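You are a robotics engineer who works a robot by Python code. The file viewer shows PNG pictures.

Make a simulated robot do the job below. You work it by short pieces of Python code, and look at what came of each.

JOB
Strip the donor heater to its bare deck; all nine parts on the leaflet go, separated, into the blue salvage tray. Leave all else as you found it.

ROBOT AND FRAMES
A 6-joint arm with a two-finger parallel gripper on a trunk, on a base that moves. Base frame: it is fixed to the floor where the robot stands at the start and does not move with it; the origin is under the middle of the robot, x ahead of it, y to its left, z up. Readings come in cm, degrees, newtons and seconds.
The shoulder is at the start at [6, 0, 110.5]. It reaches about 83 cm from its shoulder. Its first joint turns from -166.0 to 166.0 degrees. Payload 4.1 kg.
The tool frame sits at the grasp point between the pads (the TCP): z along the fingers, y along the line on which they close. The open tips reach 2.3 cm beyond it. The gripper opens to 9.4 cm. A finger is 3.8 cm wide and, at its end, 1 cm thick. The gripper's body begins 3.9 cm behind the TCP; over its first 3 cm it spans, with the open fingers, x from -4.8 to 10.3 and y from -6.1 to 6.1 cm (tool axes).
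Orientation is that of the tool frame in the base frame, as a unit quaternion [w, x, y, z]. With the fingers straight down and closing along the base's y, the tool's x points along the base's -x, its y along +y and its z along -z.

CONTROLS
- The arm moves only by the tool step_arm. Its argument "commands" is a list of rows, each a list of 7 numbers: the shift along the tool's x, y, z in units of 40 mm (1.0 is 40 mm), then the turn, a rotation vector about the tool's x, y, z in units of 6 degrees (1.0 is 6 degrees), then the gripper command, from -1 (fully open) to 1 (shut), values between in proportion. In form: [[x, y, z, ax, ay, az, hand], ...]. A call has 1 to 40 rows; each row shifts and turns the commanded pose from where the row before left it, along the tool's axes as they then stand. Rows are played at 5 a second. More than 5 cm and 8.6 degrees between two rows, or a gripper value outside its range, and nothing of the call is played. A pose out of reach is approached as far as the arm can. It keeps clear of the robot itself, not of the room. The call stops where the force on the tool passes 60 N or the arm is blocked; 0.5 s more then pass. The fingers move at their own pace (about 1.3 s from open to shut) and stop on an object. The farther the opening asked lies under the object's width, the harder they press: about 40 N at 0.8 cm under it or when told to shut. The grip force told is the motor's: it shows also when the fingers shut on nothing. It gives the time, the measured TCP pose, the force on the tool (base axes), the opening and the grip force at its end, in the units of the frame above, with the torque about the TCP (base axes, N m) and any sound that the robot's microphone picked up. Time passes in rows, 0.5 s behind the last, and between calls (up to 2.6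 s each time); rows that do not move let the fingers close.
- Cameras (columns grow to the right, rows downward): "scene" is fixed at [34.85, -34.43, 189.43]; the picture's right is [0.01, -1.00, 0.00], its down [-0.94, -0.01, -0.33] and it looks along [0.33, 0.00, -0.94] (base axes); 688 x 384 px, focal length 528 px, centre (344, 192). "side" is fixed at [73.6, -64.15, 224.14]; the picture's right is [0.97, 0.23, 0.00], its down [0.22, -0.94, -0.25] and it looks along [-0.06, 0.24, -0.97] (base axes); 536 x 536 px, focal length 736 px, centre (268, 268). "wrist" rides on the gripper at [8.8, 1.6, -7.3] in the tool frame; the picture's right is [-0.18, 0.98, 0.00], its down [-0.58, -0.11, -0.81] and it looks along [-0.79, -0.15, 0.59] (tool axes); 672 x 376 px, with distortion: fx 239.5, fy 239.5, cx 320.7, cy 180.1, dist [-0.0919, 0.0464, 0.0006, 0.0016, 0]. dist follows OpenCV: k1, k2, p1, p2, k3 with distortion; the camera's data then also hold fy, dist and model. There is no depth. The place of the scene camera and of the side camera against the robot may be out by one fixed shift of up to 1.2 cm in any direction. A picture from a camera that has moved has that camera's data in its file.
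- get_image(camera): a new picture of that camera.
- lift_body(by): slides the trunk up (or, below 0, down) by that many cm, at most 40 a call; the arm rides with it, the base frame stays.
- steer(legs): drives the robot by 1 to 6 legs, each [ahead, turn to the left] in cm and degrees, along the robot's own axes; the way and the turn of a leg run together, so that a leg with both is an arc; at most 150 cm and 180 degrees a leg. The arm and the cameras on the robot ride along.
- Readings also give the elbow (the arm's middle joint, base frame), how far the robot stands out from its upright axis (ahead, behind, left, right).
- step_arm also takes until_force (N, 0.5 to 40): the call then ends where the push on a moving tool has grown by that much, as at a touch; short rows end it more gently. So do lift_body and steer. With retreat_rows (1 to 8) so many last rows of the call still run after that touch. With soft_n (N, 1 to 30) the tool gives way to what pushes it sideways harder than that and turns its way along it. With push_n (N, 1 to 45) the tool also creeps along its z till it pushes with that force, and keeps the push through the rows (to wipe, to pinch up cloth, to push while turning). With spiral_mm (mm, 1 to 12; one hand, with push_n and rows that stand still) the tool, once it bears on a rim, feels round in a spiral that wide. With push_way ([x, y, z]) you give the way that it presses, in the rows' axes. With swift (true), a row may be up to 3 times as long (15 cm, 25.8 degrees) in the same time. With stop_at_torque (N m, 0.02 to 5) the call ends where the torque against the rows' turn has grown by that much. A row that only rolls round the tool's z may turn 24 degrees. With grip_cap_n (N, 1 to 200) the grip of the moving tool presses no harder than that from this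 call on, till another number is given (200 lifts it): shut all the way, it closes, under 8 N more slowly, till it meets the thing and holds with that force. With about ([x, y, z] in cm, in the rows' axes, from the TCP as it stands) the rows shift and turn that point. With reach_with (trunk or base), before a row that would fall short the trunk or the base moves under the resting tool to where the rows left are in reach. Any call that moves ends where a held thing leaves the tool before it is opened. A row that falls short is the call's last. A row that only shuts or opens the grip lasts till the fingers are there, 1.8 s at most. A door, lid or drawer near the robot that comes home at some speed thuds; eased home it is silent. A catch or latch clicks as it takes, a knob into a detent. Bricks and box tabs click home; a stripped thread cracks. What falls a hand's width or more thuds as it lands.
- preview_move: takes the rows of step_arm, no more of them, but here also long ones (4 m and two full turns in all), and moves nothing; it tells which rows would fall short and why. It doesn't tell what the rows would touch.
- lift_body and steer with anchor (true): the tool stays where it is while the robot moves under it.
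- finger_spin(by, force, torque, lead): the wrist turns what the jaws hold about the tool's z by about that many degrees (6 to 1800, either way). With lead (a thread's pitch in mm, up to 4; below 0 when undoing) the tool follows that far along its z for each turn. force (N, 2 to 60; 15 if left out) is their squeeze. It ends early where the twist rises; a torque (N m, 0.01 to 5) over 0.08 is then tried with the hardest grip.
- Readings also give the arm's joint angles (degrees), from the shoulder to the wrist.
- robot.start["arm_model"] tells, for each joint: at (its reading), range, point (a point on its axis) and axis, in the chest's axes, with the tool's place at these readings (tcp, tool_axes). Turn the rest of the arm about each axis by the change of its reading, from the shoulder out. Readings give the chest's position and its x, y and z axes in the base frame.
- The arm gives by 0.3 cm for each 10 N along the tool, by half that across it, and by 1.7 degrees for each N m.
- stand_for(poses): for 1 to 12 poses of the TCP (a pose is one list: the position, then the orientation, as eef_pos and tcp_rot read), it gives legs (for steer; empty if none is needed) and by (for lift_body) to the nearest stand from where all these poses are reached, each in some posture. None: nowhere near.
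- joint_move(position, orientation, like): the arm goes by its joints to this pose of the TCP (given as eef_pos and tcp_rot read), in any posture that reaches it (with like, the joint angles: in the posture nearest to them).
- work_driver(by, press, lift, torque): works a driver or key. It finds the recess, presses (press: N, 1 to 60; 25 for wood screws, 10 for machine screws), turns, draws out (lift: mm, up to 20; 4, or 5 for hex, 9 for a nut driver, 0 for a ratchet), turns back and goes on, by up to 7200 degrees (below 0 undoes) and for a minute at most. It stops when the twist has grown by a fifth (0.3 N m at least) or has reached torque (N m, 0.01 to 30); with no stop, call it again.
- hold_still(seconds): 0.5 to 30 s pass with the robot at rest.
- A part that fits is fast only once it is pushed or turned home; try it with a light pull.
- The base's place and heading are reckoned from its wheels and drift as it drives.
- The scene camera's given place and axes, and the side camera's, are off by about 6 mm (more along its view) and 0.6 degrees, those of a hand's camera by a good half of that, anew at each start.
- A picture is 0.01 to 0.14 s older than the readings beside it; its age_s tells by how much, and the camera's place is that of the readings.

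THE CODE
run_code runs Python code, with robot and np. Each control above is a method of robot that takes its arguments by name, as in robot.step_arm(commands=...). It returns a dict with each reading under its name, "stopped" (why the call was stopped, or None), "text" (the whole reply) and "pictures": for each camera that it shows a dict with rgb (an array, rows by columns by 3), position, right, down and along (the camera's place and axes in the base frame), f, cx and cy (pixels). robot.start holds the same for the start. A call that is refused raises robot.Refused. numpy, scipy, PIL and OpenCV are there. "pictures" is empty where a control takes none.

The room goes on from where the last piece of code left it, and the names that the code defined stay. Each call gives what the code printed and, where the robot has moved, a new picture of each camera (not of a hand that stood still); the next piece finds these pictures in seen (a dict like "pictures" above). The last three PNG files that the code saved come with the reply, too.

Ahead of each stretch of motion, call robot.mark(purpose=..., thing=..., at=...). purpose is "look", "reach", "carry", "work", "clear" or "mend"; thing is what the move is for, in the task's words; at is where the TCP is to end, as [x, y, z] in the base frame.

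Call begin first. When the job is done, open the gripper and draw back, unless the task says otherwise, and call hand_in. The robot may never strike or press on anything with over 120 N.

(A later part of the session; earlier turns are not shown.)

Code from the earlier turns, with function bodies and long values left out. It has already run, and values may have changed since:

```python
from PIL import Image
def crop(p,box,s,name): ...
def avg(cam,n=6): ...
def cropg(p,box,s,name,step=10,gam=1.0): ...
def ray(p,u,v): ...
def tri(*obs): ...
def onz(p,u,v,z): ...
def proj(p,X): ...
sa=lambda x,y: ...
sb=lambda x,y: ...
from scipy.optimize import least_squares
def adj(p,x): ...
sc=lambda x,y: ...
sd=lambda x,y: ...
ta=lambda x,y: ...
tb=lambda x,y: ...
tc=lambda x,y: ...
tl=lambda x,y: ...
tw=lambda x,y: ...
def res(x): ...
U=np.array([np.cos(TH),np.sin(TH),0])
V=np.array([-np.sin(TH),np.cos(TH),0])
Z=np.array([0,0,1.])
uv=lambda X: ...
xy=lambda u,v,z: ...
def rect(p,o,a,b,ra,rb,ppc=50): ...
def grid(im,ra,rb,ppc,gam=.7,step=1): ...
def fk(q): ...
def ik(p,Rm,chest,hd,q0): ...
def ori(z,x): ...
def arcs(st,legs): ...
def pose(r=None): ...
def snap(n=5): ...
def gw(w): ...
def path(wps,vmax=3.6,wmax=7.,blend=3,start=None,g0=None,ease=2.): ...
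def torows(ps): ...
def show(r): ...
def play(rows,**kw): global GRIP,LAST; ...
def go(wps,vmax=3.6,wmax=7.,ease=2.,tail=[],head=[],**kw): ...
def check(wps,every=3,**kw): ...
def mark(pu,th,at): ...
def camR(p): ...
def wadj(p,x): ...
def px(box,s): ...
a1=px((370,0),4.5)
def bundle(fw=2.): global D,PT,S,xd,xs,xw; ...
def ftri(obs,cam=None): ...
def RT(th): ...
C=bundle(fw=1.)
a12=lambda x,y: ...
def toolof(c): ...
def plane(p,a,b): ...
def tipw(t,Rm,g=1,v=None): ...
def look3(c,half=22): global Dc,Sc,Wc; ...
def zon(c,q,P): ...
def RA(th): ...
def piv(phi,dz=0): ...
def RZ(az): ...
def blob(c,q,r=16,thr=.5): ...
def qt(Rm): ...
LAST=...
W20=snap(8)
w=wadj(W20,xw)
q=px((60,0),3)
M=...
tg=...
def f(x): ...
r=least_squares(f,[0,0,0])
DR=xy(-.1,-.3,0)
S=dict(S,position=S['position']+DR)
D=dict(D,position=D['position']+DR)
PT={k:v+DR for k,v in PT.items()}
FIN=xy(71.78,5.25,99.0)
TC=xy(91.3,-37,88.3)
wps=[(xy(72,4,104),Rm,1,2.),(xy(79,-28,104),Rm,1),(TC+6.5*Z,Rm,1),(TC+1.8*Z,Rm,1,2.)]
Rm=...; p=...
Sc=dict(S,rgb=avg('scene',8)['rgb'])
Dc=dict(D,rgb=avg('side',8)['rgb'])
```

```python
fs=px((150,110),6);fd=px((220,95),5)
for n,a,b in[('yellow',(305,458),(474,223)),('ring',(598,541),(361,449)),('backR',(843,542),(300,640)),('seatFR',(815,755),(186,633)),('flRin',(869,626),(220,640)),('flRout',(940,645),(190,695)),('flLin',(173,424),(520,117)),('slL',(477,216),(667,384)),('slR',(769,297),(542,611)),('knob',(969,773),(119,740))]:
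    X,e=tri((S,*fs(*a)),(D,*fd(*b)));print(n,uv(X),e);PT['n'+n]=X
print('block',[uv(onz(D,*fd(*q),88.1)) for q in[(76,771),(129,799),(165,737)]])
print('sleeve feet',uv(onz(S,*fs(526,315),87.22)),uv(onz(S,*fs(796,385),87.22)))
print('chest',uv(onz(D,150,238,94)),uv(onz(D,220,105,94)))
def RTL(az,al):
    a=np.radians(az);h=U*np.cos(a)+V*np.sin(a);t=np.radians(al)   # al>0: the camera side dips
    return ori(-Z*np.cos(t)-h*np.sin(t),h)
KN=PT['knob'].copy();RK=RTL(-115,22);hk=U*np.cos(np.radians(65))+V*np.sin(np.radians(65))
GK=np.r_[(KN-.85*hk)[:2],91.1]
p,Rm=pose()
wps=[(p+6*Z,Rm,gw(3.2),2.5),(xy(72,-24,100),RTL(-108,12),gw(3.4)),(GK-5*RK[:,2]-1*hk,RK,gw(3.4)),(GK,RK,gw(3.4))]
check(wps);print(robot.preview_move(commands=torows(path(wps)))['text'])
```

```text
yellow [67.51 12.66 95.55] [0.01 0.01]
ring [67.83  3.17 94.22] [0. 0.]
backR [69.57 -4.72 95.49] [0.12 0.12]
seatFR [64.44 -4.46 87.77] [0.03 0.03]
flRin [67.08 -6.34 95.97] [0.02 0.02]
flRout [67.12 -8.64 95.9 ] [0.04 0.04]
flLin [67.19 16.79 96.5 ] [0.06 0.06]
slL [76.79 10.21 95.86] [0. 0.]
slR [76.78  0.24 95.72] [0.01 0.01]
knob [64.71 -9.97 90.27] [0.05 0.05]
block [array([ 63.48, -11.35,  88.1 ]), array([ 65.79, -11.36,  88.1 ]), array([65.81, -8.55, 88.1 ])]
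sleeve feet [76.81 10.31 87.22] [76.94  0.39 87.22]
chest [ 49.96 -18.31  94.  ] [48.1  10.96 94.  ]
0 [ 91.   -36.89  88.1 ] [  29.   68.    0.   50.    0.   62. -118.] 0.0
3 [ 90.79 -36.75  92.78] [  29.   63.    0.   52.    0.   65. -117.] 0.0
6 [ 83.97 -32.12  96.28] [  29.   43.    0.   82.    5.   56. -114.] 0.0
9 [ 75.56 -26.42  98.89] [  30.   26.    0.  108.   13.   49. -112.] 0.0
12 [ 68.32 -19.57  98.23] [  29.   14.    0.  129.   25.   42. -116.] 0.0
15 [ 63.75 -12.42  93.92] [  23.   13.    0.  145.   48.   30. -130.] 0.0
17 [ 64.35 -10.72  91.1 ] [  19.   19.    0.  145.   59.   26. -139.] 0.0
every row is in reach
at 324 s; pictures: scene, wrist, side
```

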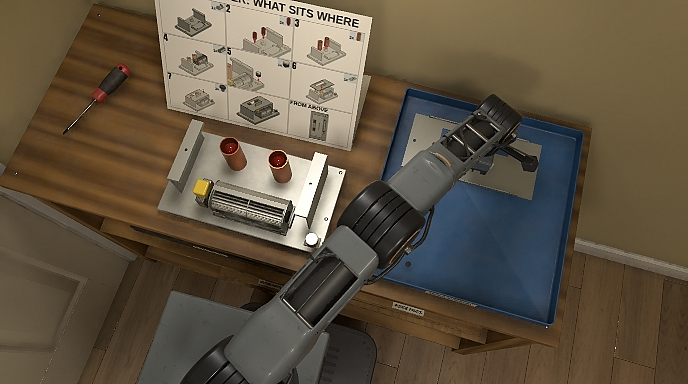

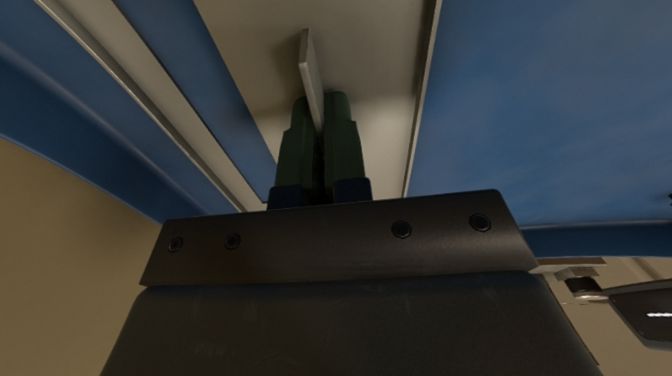

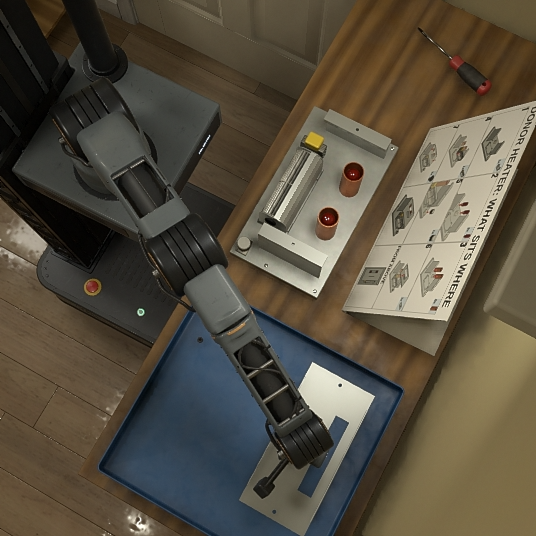

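```python
mark('clear','cover',p+6*Z)
play([[0,0,0,0,0,0,gw(3.4)]])
mark('reach','knob',GK)
go([(p+6*Z,Rm,gw(3.4),2.5),(xy(70,-23,99),RTL(-110,16),gw(3.6)),(GK-3.8*RK[:,2]-1.5*hk,RK,gw(3.6)),(GK-2.6*RK[:,2]-.3*hk,RK,gw(3.6),1.2)])
Wc=snap(8);w=wadj(Wc,xw);pc,Rt=toolof(w)
def overlay(c,pts,box,s,name,gam=.7):
    from PIL import ImageDraw
    cropg(c,box,s,name,gam=gam);im=Image.open(name);d=ImageDraw.Draw(im)
    for X in pts:
        q=(proj(c,X)-box[:2]+.5)*s;d.ellipse([q[0]-2,q[1]-2,q[0]+2,q[1]+2],fill=(0,255,255))
    im.save(name)
def circ(c,r,z=None,n=16):
    c=np.array(c,float)
    if z is not None:c[2]=z
    return [c+r*(U*np.cos(a)+V*np.sin(a)) for a in np.arange(n)*2*np.pi/n]+[c]
overlay(w,circ(KN,1.2)+circ(KN,1.2,88.2)+[xy(67.15,-8.7,z) for z in np.arange(87.2,96.3,1)],(220,30,440,210),5,'a.png')
```

```text
t 325.1 uv [ 91.09 -37.11  88.27] z [0.001, 0.004, -1.0] x [0.001, -1.0, -0.004] F [-0.5, 0.4, 0.2] T [-0.03, -0.04, 0.04] w 3.4 ff 0.1 q [28.9, 68.5, 0.0, 49.6, 0.3, 61.9, -117.6] stop None
    mean force: [0.05, 0.15, -0.7]
    joints allow a turn about the tool's z of: [290.0, -50.0]
t 328.8 uv [ 63.73 -11.76  93.25] z [0.161, 0.334, -0.929] x [-0.394, -0.841, -0.37] F [-0.7, 0.3, -0.2] T [0.05, 0.0, 0.06] w 3.65 ff 0.1 q [21.6, 13.9, 0.0, 145.5, 51.4, 28.1, -132.5] stop None
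    joints allow a turn about the tool's z of: [300.0, -40.0]
at 329 s; pictures: scene, wrist, side, a.png
```

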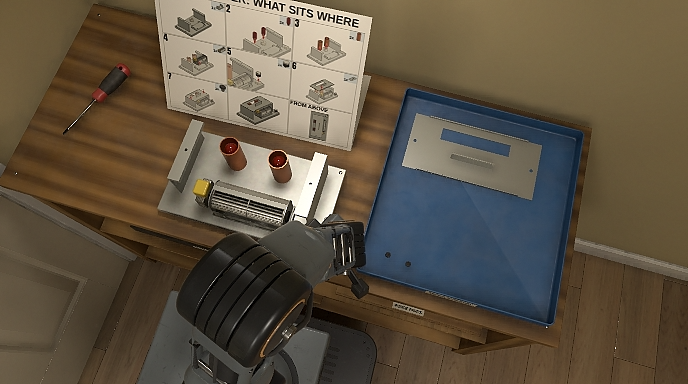

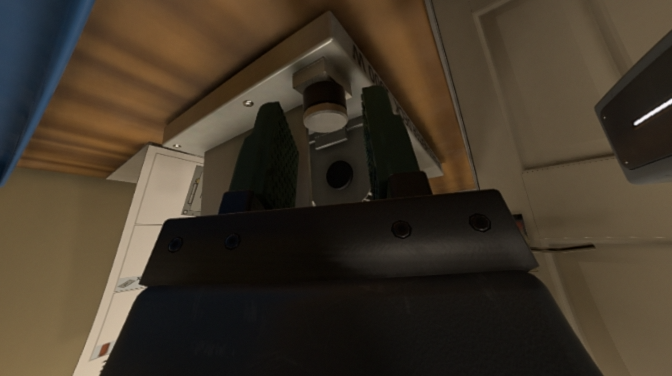

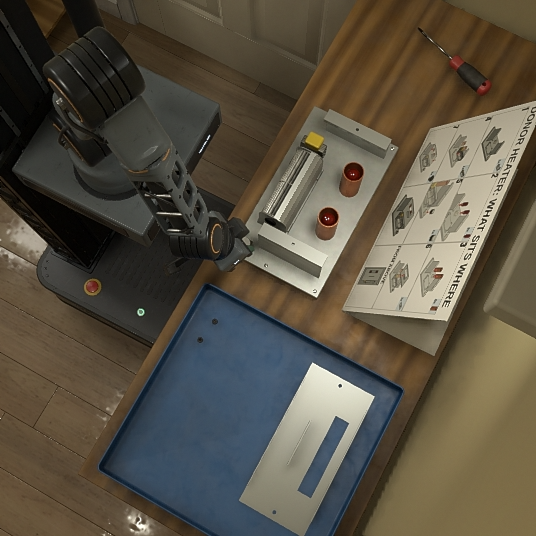

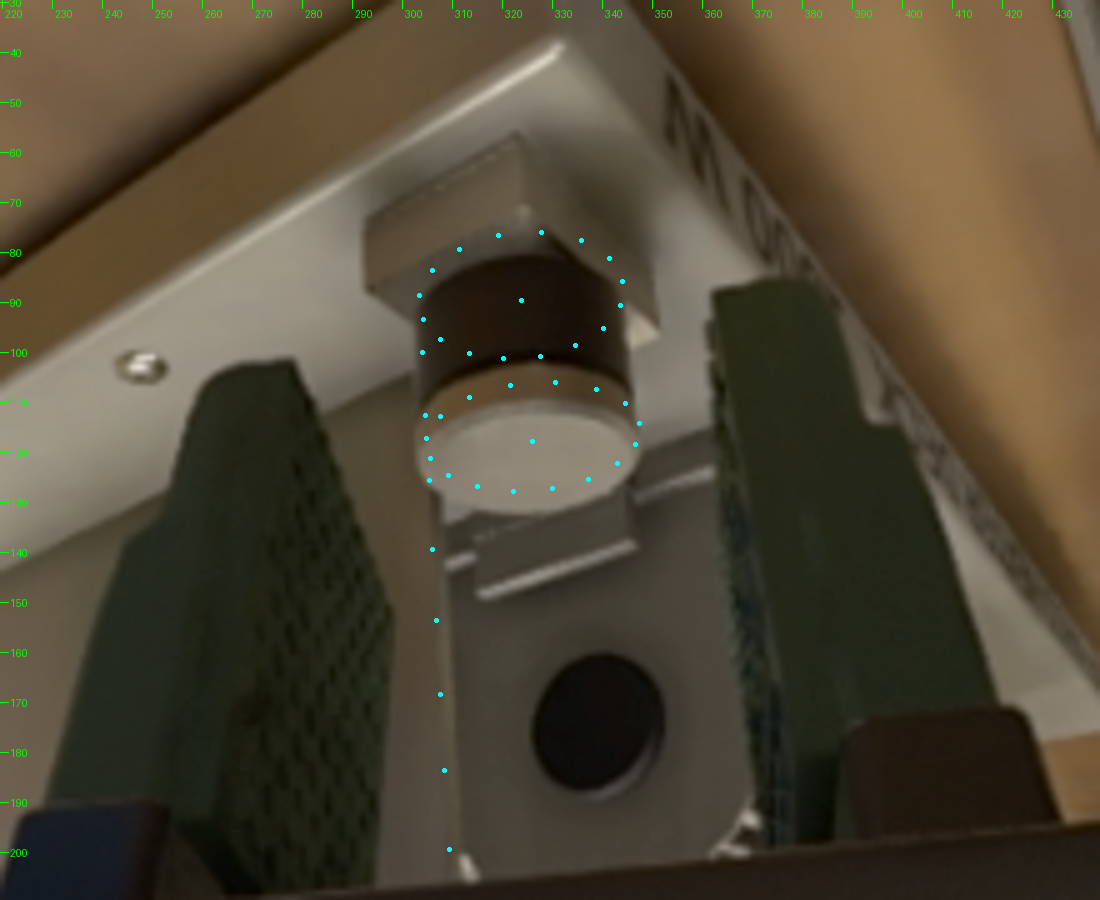

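```python
X,e=tri((w,*px((220,30),5)(528,458)),(S,*fs(969,773)),(D,*fd(119,740)));print(uv(X),e,uv(pc))
GK=np.r_[(X-.85*hk)[:2],91.25];p,Rm=pose()
go([(p+GK-pc,RK,gw(3.3))],vmax=.5,ease=1,until_force=5)
if not LAST['stopped']:
    play([[0,0,0,0,0,0,1.]])
    p,Rm=pose();KG=p.copy();mark('work','knob',p+2*Z)
    go([(p+1.8*Z,Rm,1)],vmax=.25,ease=.5,until_force=35)
Wc=snap(8);cropg(Wc,(220,30,440,210),5,'a.png',gam=.6)
```

```text
[64.73 -9.99 90.28] [0.04 0.06 0.04] [ 63.77 -11.75  93.21]
t 330.4 uv [ 64.22 -10.67  91.26] z [0.155, 0.34, -0.928] x [-0.391, -0.841, -0.373] F [0.1, 0.0, 0.0] T [0.01, 0.01, -0.02] w 3.38 ff 0.2 q [19.1, 18.7, 0.0, 144.6, 58.8, 25.7, -138.6] stop None
    joints allow a turn about the tool's z of: [310.0, -30.0]
t 331.2 uv [ 64.18 -10.73  91.26] z [0.155, 0.34, -0.928] x [-0.391, -0.841, -0.373] F [-0.4, -0.1, -0.4] T [0.05, 0.01, 0.0] w 2.35 ff 40.0 q [19.3, 18.7, 0.0, 144.6, 58.8, 25.7, -138.7] stop None
    mean force: [0.49, 0.16, 0.13]
    joints allow a turn about the tool's z of: [310.0, -30.0]
    heard: pop
t 333.2 uv [ 64.3  -10.8   93.05] z [0.155, 0.34, -0.928] x [-0.391, -0.841, -0.373] F [-0.7, 0.6, -0.5] T [0.0, 0.01, -0.01] w 2.35 ff 39.8 q [19.4, 14.7, 0.0, 144.9, 52.5, 27.9, -131.8] stop None
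    joints allow a turn about the tool's z of: [300.0, -40.0]
at 333 s; pictures: scene, wrist, side, a.png
```

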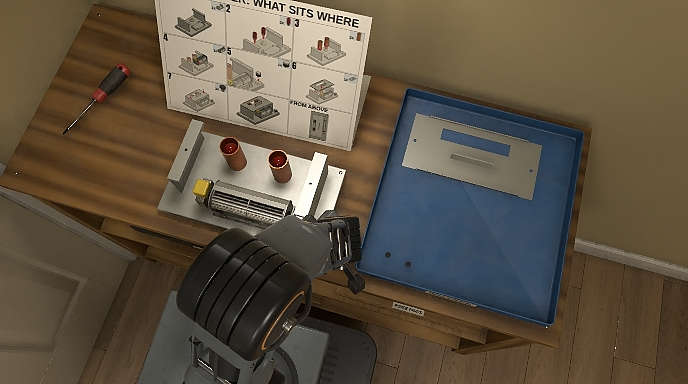

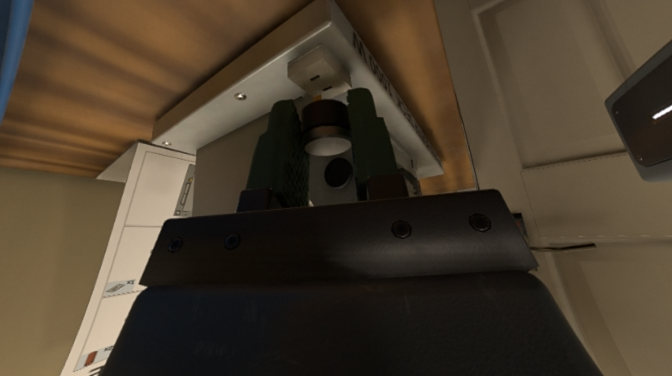

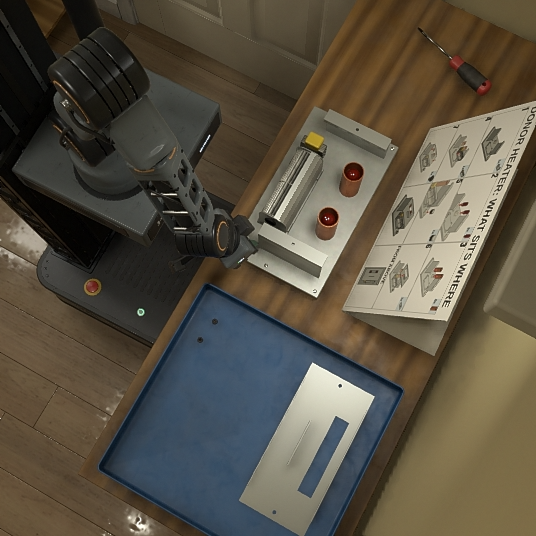

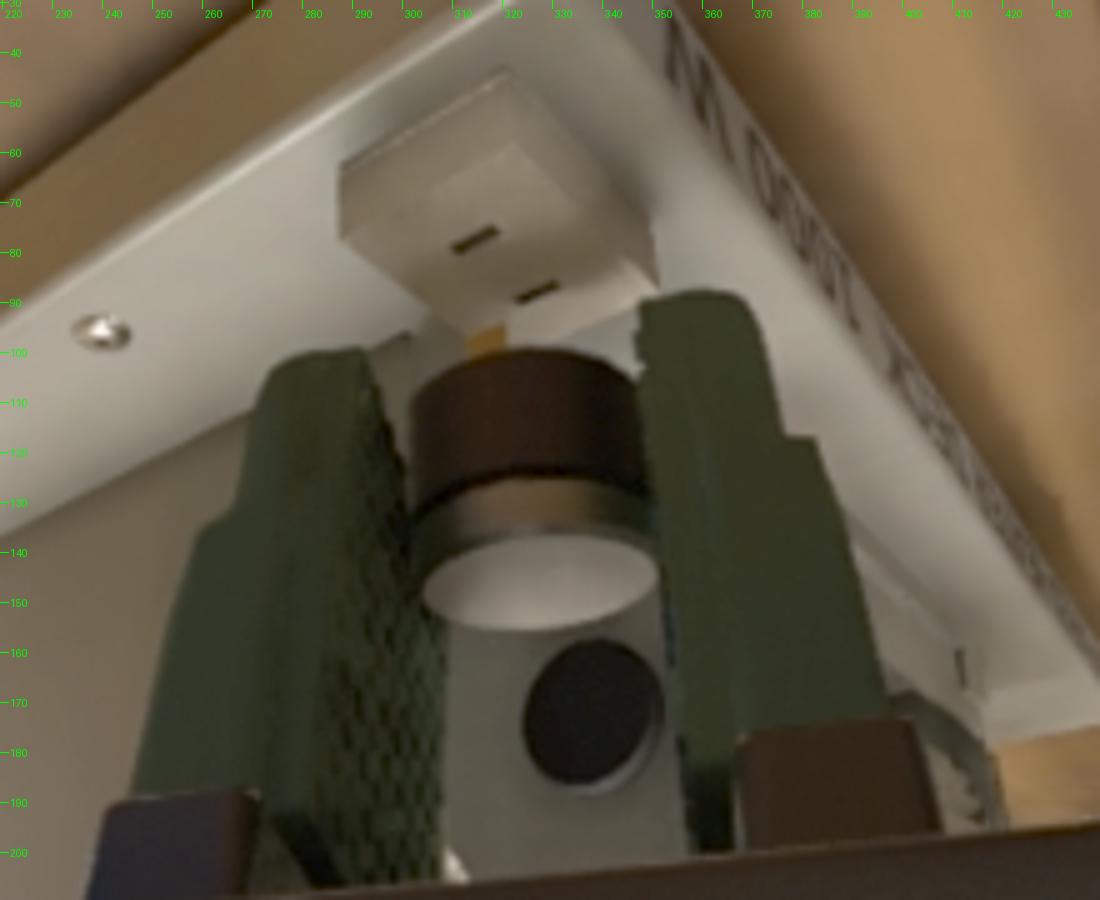

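```python
p,Rm=pose();T3=xy(71.3,-26.0,88.95)
mark('carry','round cut-out',T3)
go([(p-4*hk+1.2*Z+1*U,Rm,1,2.),(T3+5*Z+1*V,Rm,1),(T3+1*Z,Rm,1,2.)],vmax=3)
if not LAST['stopped']:
    p,Rm=pose();go([(p-2*Z,Rm,1)],vmax=.2,ease=.1,until_force=2.5)
    mark('clear','round cut-out',pose()[0]+6*Z)
    play([[0,0,0,0,0,0,gw(4.2)]])
Wc=snap();
Sc=dict(S,rgb=avg('scene',8)['rgb']);Dc=dict(D,rgb=avg('side',8)['rgb'])
# the fan's right end plate, from the wrist picture taken before the knob
Image.fromarray(np.hstack([grid(rect(c,xy(0,-4.4,0),U,-Z,(62,74),(-98,-86),50),(62,74),(-98,-86),50,gam=.5) for c in(w,wadj(Wc,xw))])).save('a.png')
w1=dict(C['W1']);w1['position']=w1['position']+DR
Image.fromarray(np.hstack([grid(rect(c,xy(0,-4.4,0),U,-Z,(62,74),(-98,-86),50),(62,74),(-98,-86),50,gam=.6) for c in(w1,Dc)])).save('b.png')
print(uv(tri((w,*px((220,30),5)(598,724)),(w1,*a1(328,287)),(D,*fd(251,633)))[0]))
```

```text
t 335.7 uv [ 71.28 -25.95  89.95] z [0.155, 0.34, -0.928] x [-0.391, -0.841, -0.373] F [-0.9, -1.3, -0.5] T [0.03, -0.02, 0.0] w 2.35 ff 40.5 q [37.2, 34.4, 0.0, 117.1, 35.9, 38.7, -131.3] stop None
    joints allow a turn about the tool's z of: [300.0, -40.0]
t 337.8 uv [ 71.22 -26.07  88.8 ] z [0.155, 0.34, -0.928] x [-0.391, -0.841, -0.373] F [0.8, 0.1, 1.5] T [0.0, 0.01, 0.03] w 2.35 ff 40.1 q [37.4, 36.1, 0.0, 116.8, 36.8, 37.7, -132.7] stop stopped in row 8: the force on the tool changed by as much as was asked; the commanded pose now lies on the row's line, as far along as the tool got
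    joints allow a turn about the tool's z of: [300.0, -40.0]
    stopped in row 8: the force on the tool changed by as much as was asked; the commanded pose now lies on the row's line, as far along as the tool got
t 338.8 uv [ 71.22 -26.07  88.79] z [0.155, 0.34, -0.928] x [-0.391, -0.841, -0.373] F [0.1, 0.1, -0.2] T [0.0, 0.04, -0.01] w 4.16 ff 0.0 q [37.4, 36.1, 0.0, 116.8, 36.8, 37.7, -132.7] stop None
    mean force: [0.14, -0.33, 0.18]
    joints allow a turn about the tool's z of: [300.0, -40.0]
[67.31 -4.38 91.71]
at 339 s; pictures: scene, wrist, side, a.png, b.png
```

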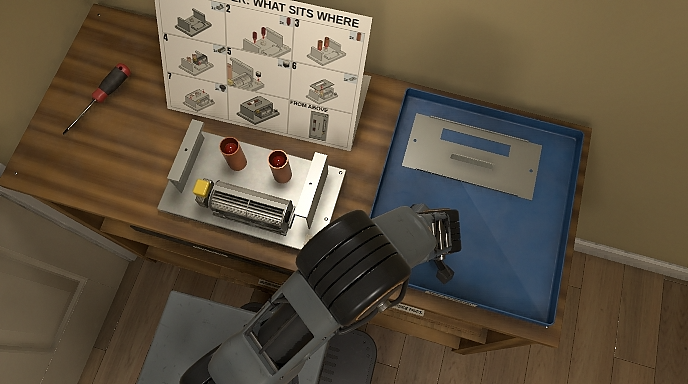

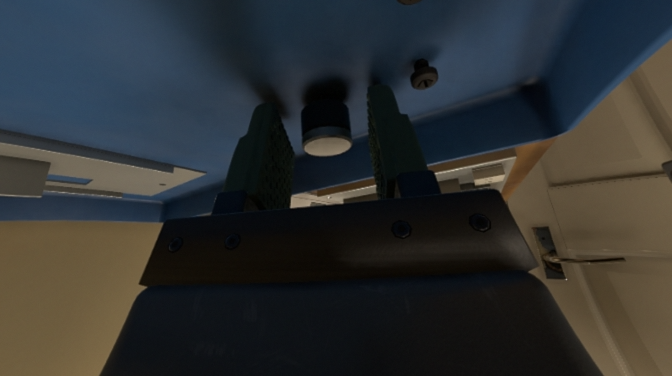

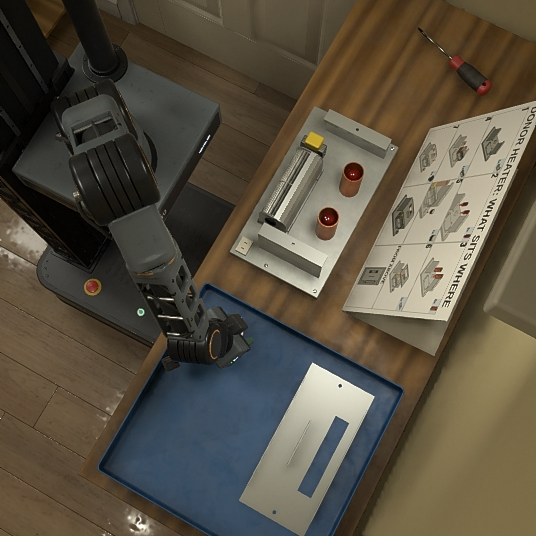

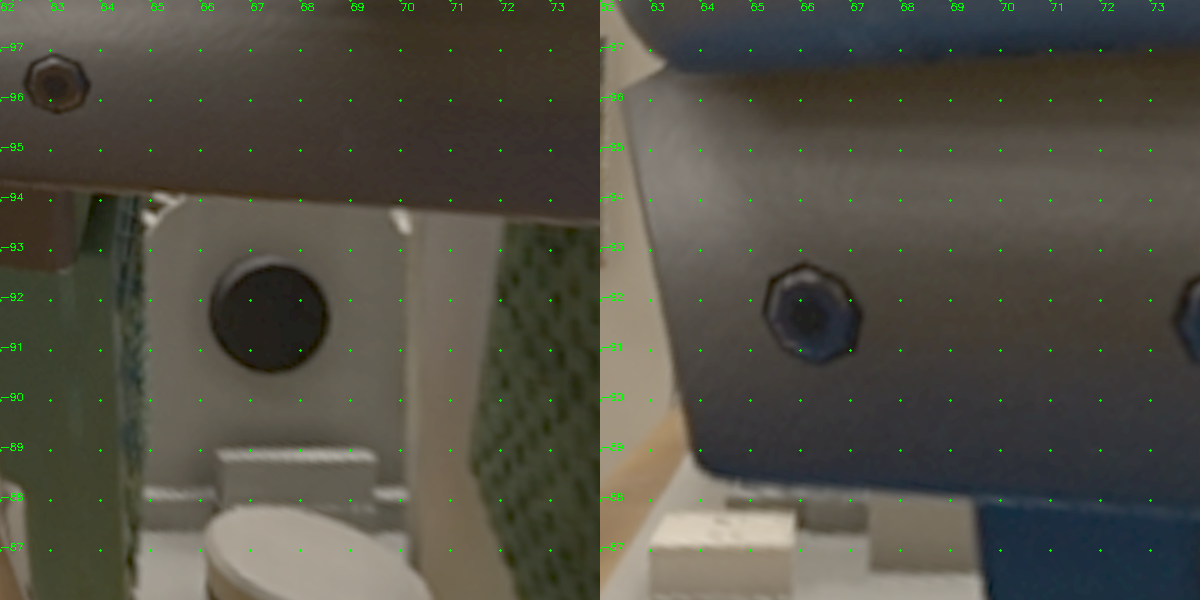

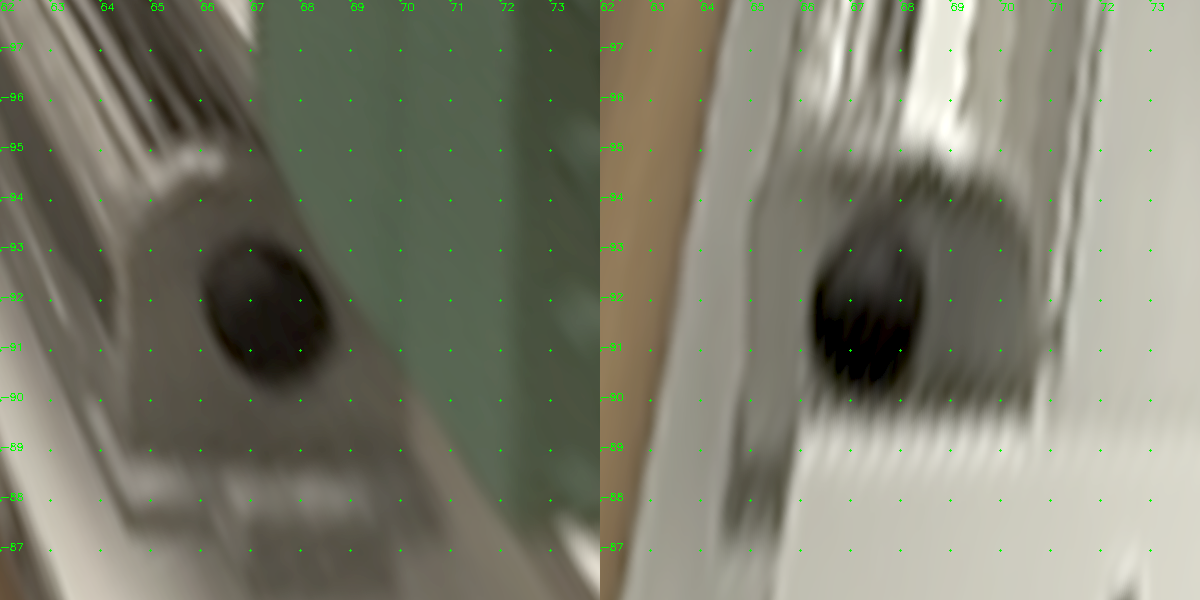

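```python
GF=xy(67.6,5.2,92.2);p,Rm=pose()
mark('reach','fan unit',GF)
go([(p+5*Z,Rm,gw(4.4),2.5),(xy(70,-19,101),RTL(-105,10),gw(7)),(GF+9.3*Z-5*V,RZ(-90),gw(8.2)),(GF+6*Z,RZ(-90),gw(8.2),2.)])
Wc=snap(8);w=wadj(Wc,xw);pc,Rt=toolof(w);print(uv(pc))
overlay(w,[xy(u,v,91.7) for u in(64.75,70.4) for v in range(-4,11)]+[xy(67.5,12.66,95.55)],(190,0,490,210),4.5,'a.png')
```

```text
t 342.5 uv [67.76  5.26 98.32] z [0.002, 0.003, -1.0] x [0.001, -1.0, -0.003] F [-0.1, 0.1, 0.4] T [0.0, -0.01, -0.01] w 8.0 ff 0.1 q [-22.3, 12.8, 0.0, 128.7, 0.0, 38.2, -66.3] stop None
    joints allow a turn about the tool's z of: [240.0, -100.0]
[67.8   5.16 98.37]
at 342 s; pictures: scene, wrist, side, a.png
```

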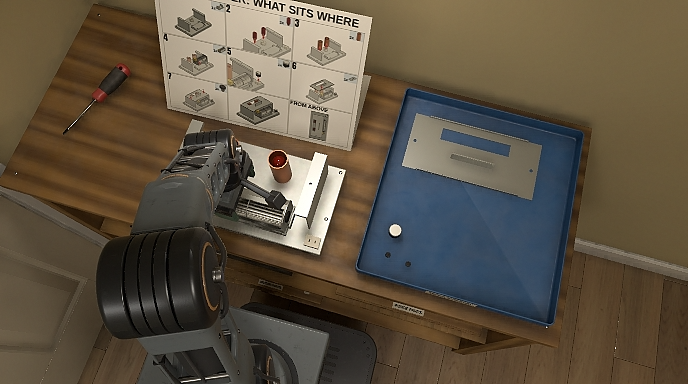

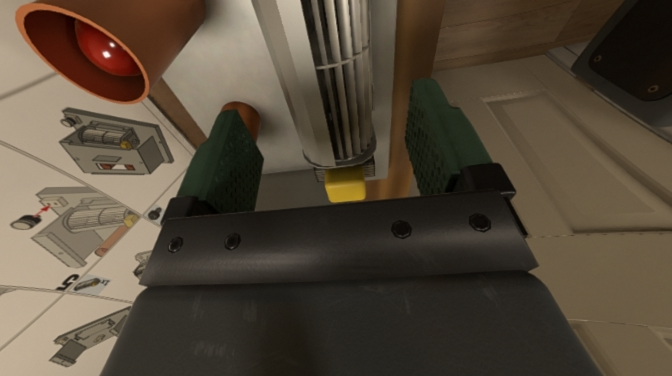

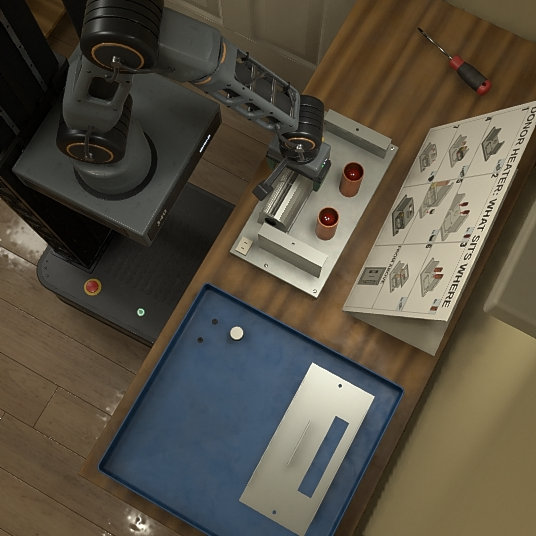

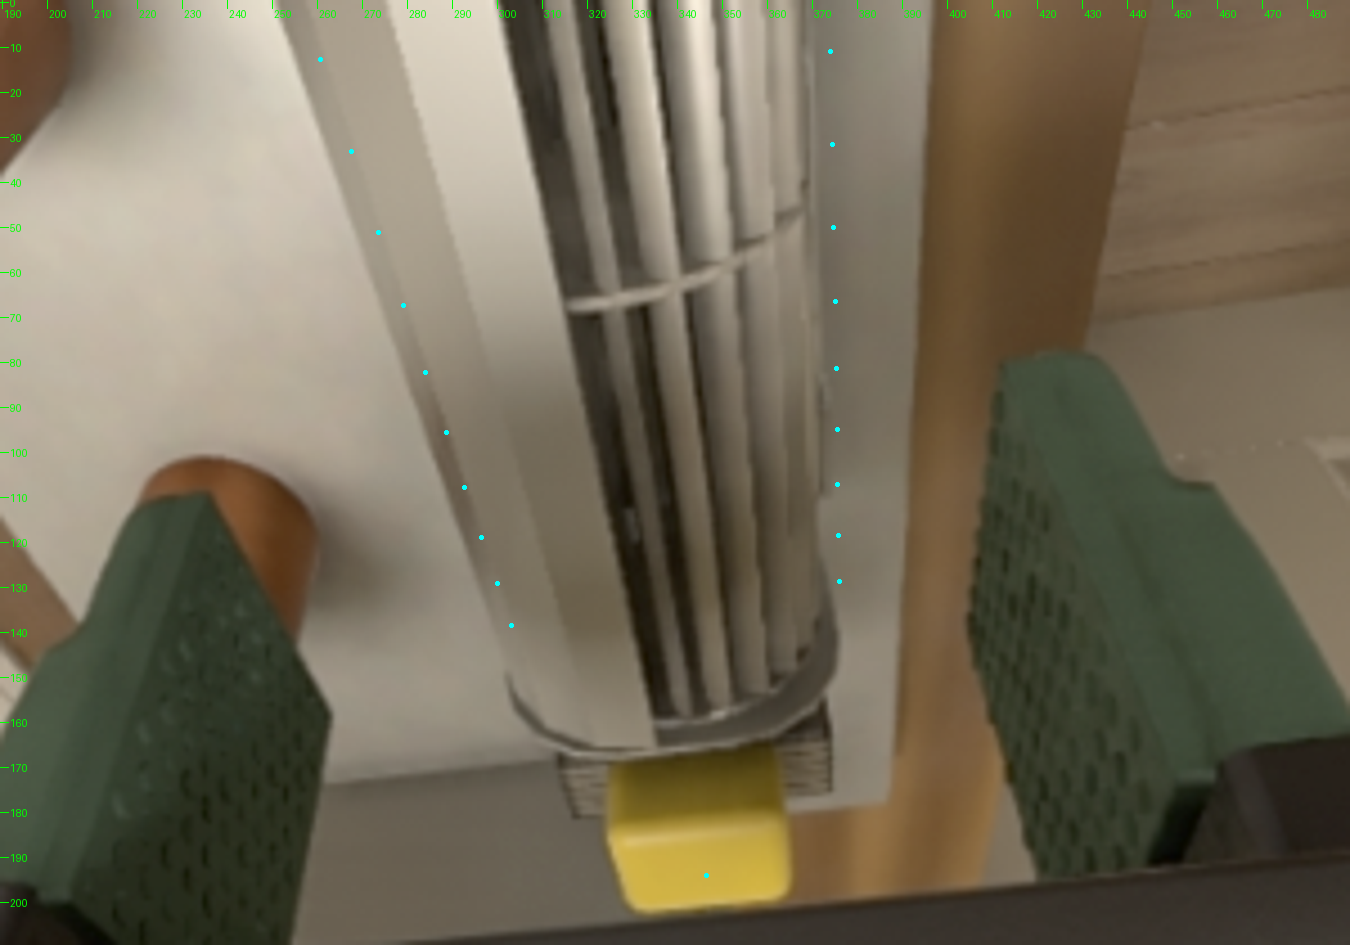

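```python
p,Rm=pose();GF=xy(67.68,5.2,91.9)
go([(p+GF-pc,RZ(-90),gw(7.6))],vmax=1.2,ease=1.5)
if not LAST['stopped']:
    play([[0,0,0,0,0,0,1.]])
    p,Rm=pose();FG=p.copy();mark('work','fan unit',p+2.5*Z)
    go([(p+2.3*Z,Rm,1)],vmax=.25,ease=.5,until_force=35,tail=[1.,1.])
Wc=snap(8);cropg(Wc,(190,0,490,210),4,'a.png',gam=.7)
```

```text
t 344.2 uv [67.49  5.41 91.77] z [0.001, 0.002, -1.0] x [0.001, -1.0, -0.002] F [0.4, -0.4, 0.3] T [0.02, 0.01, 0.03] w 7.63 ff 0.0 q [-22.6, 23.1, 0.0, 129.7, 0.0, 27.1, -66.0] stop None
    joints allow a turn about the tool's z of: [240.0, -100.0]
t 345.6 uv [67.5   5.38 91.78] z [-0.003, -0.0, -1.0] x [0.001, -1.0, 0.0] F [0.2, -0.6, -0.1] T [0.2, 0.04, 0.02] w 5.79 ff 40.0 q [-22.6, 23.2, 0.0, 129.4, 0.0, 27.6, -66.1] stop None
    mean force: [-0.1, -0.03, 0.48]
    joints allow a turn about the tool's z of: [240.0, -100.0]
t 348.2 uv [67.69  5.48 94.04] z [-0.003, -0.0, -1.0] x [0.001, -1.0, 0.0] F [0.3, 0.1, -3.8] T [0.03, 0.02, -0.01] w 5.79 ff 39.7 q [-22.5, 19.5, 0.0, 129.3, 0.1, 31.3, -66.2] stop None
    mean force: [-0.45, 0.55, -3.92]
    joints allow a turn about the tool's z of: [240.0, -100.0]
at 348 s; pictures: scene, wrist, side, a.png
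```

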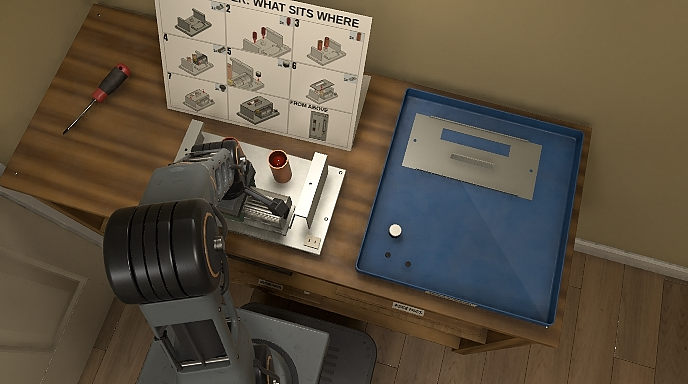

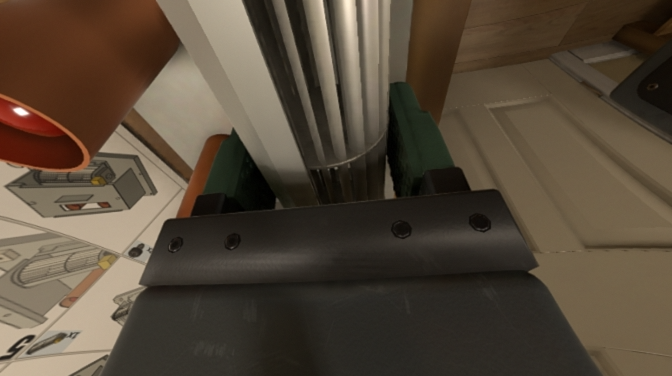

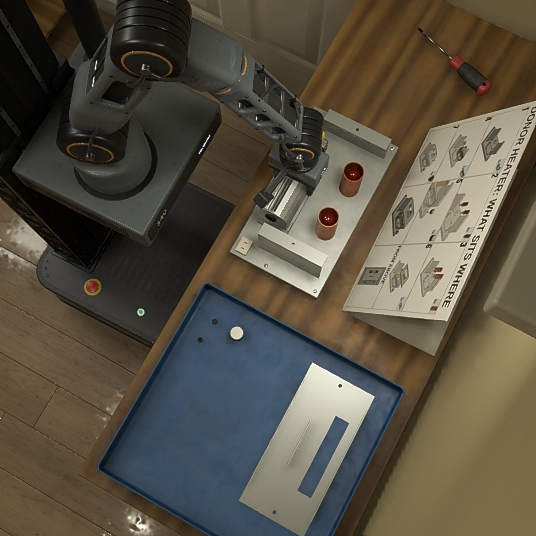

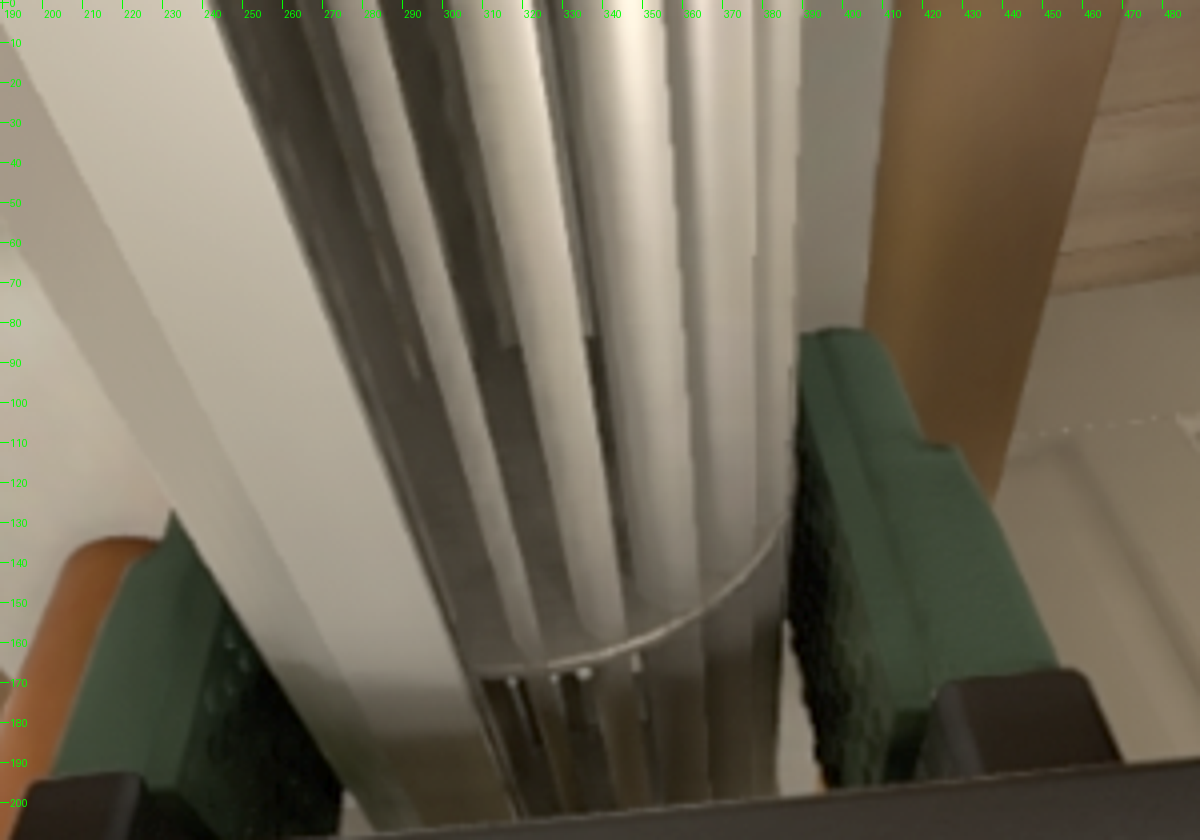

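```python
p,Rm=pose();TF=xy(81.2,-33,89.7)
mark('carry','fan unit',TF)
go([(np.r_[p[:2],104.3],Rm,1,2.5),(xy(73,-15,104.3),Rm,1),(xy(79.5,-30,101),Rm,1),(TF+5.5*Z,RZ(-90),1),(TF+1.6*Z,RZ(-90),1,2.)],vmax=3.2)
if not LAST['stopped']:
    p,Rm=pose();go([(p-2.8*Z,Rm,1)],vmax=.25,ease=.1,until_force=5)
Wc=snap()
Sc=dict(S,rgb=avg('scene',8)['rgb']);Dc=dict(D,rgb=avg('side',8)['rgb'])
cropg(Sc,(150,110,360,265),6,'a.png')
```

```text
t 353.0 uv [ 81.11 -33.19  91.35] z [-0.003, -0.0, -1.0] x [0.001, -1.0, 0.0] F [0.0, -0.2, -5.2] T [0.06, -0.05, 0.03] w 5.79 ff 40.3 q [30.2, 44.8, 0.0, 89.6, -0.1, 45.8, -118.7] stop None
    joints allow a turn about the tool's z of: [290.0, -50.0]
t 356.1 uv [ 81.14 -33.19  88.99] z [-0.003, -0.0, -1.0] x [-0.0, -1.0, 0.0] F [0.6, 0.5, -1.5] T [0.14, -0.01, 0.02] w 5.79 ff 39.9 q [30.1, 47.7, 0.0, 89.1, -0.2, 43.3, -118.6] stop stopped in row 12: the force on the tool changed by as much as was asked; the commanded pose now lies on the row's line, as far along as the tool got
    joints allow a turn about the tool's z of: [290.0, -50.0]
    stopped in row 12: the force on the tool changed by as much as was asked; the commanded pose now lies on the row's line, as far along as the tool got
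at 356 s; pictures: scene, wrist, side, a.png
```

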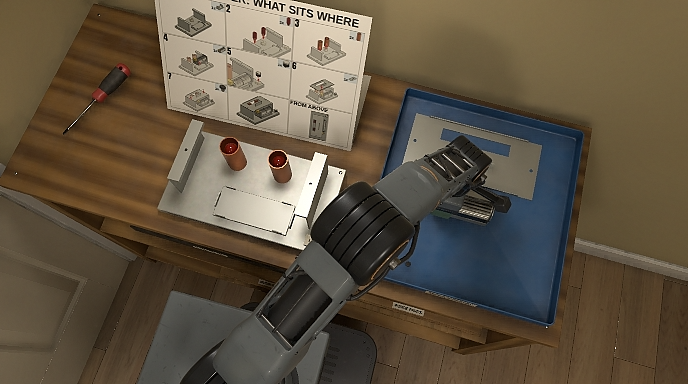

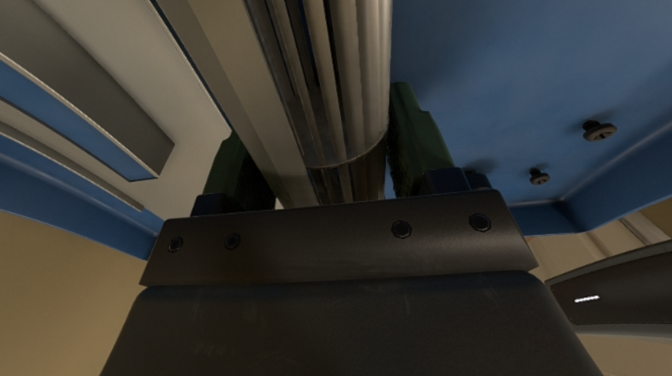

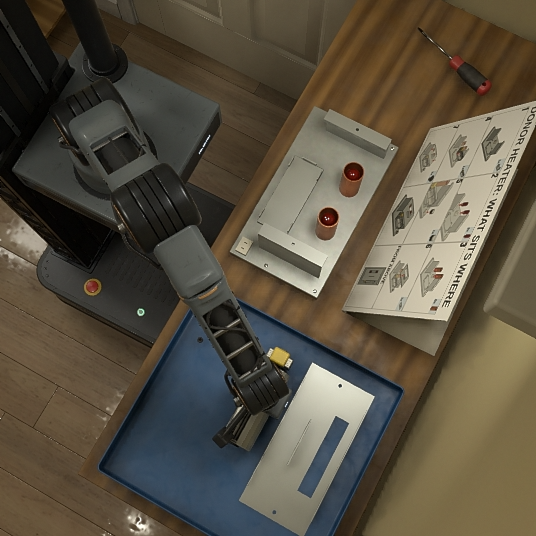

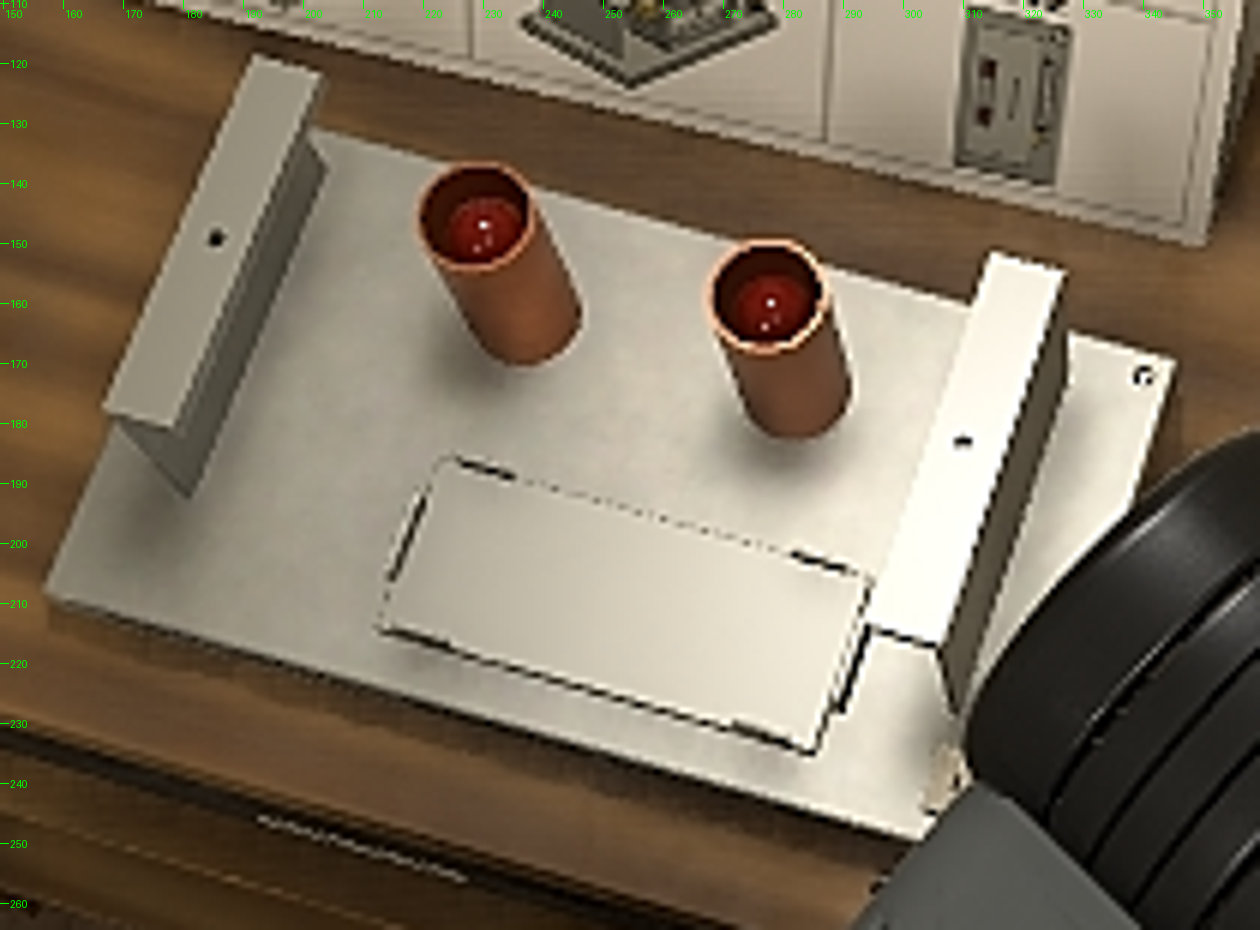

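```python
p,Rm=pose();mark('clear','fan unit',p+7*Z)
play([[0,0,0,0,0,0,gw(7.6)]])
BR=xy(76.8,0.26,94.3);BL=xy(76.82,10.25,94.3)
mark('reach','right sleeve',BR)
go([(p+9*Z,Rm,gw(7.6),2.5),(xy(79,-19,102.5),RZ(-90),gw(6.5)),(BR+8*Z-3*V,RZ(-90),gw(6)),(BR+5*Z,RZ(-90),gw(6),2.)])
Wc=snap(8);w=wadj(Wc,xw);pc,Rt=toolof(w);print(uv(pc))
overlay(w,circ(BR,1.87,95.75)+circ(BL,1.87,95.75),(220,30,440,210),5,'a.png')
```

```text
t 357.2 uv [ 81.15 -33.2   88.98] z [-0.003, -0.0, -1.0] x [0.001, -1.0, 0.0] F [-0.1, -0.1, -1.1] T [0.0, 0.01, -0.01] w 7.58 ff 0.1 q [30.1, 47.8, 0.0, 89.0, -0.2, 43.3, -118.6] stop None
    mean force: [0.11, -0.03, -0.56]
    joints allow a turn about the tool's z of: [290.0, -50.0]
t 361.1 uv [76.75  0.25 99.36] z [-0.002, -0.006, -1.0] x [-0.003, -1.0, 0.006] F [-0.2, 0.8, -0.5] T [-0.01, -0.02, 0.02] w 6.07 ff 0.0 q [-11.1, 21.7, 0.0, 113.1, -0.4, 45.1, -77.1] stop None
    joints allow a turn about the tool's z of: [250.0, -90.0]
[76.8   0.23 99.33]
at 361 s; pictures: scene, wrist, side, a.png
```

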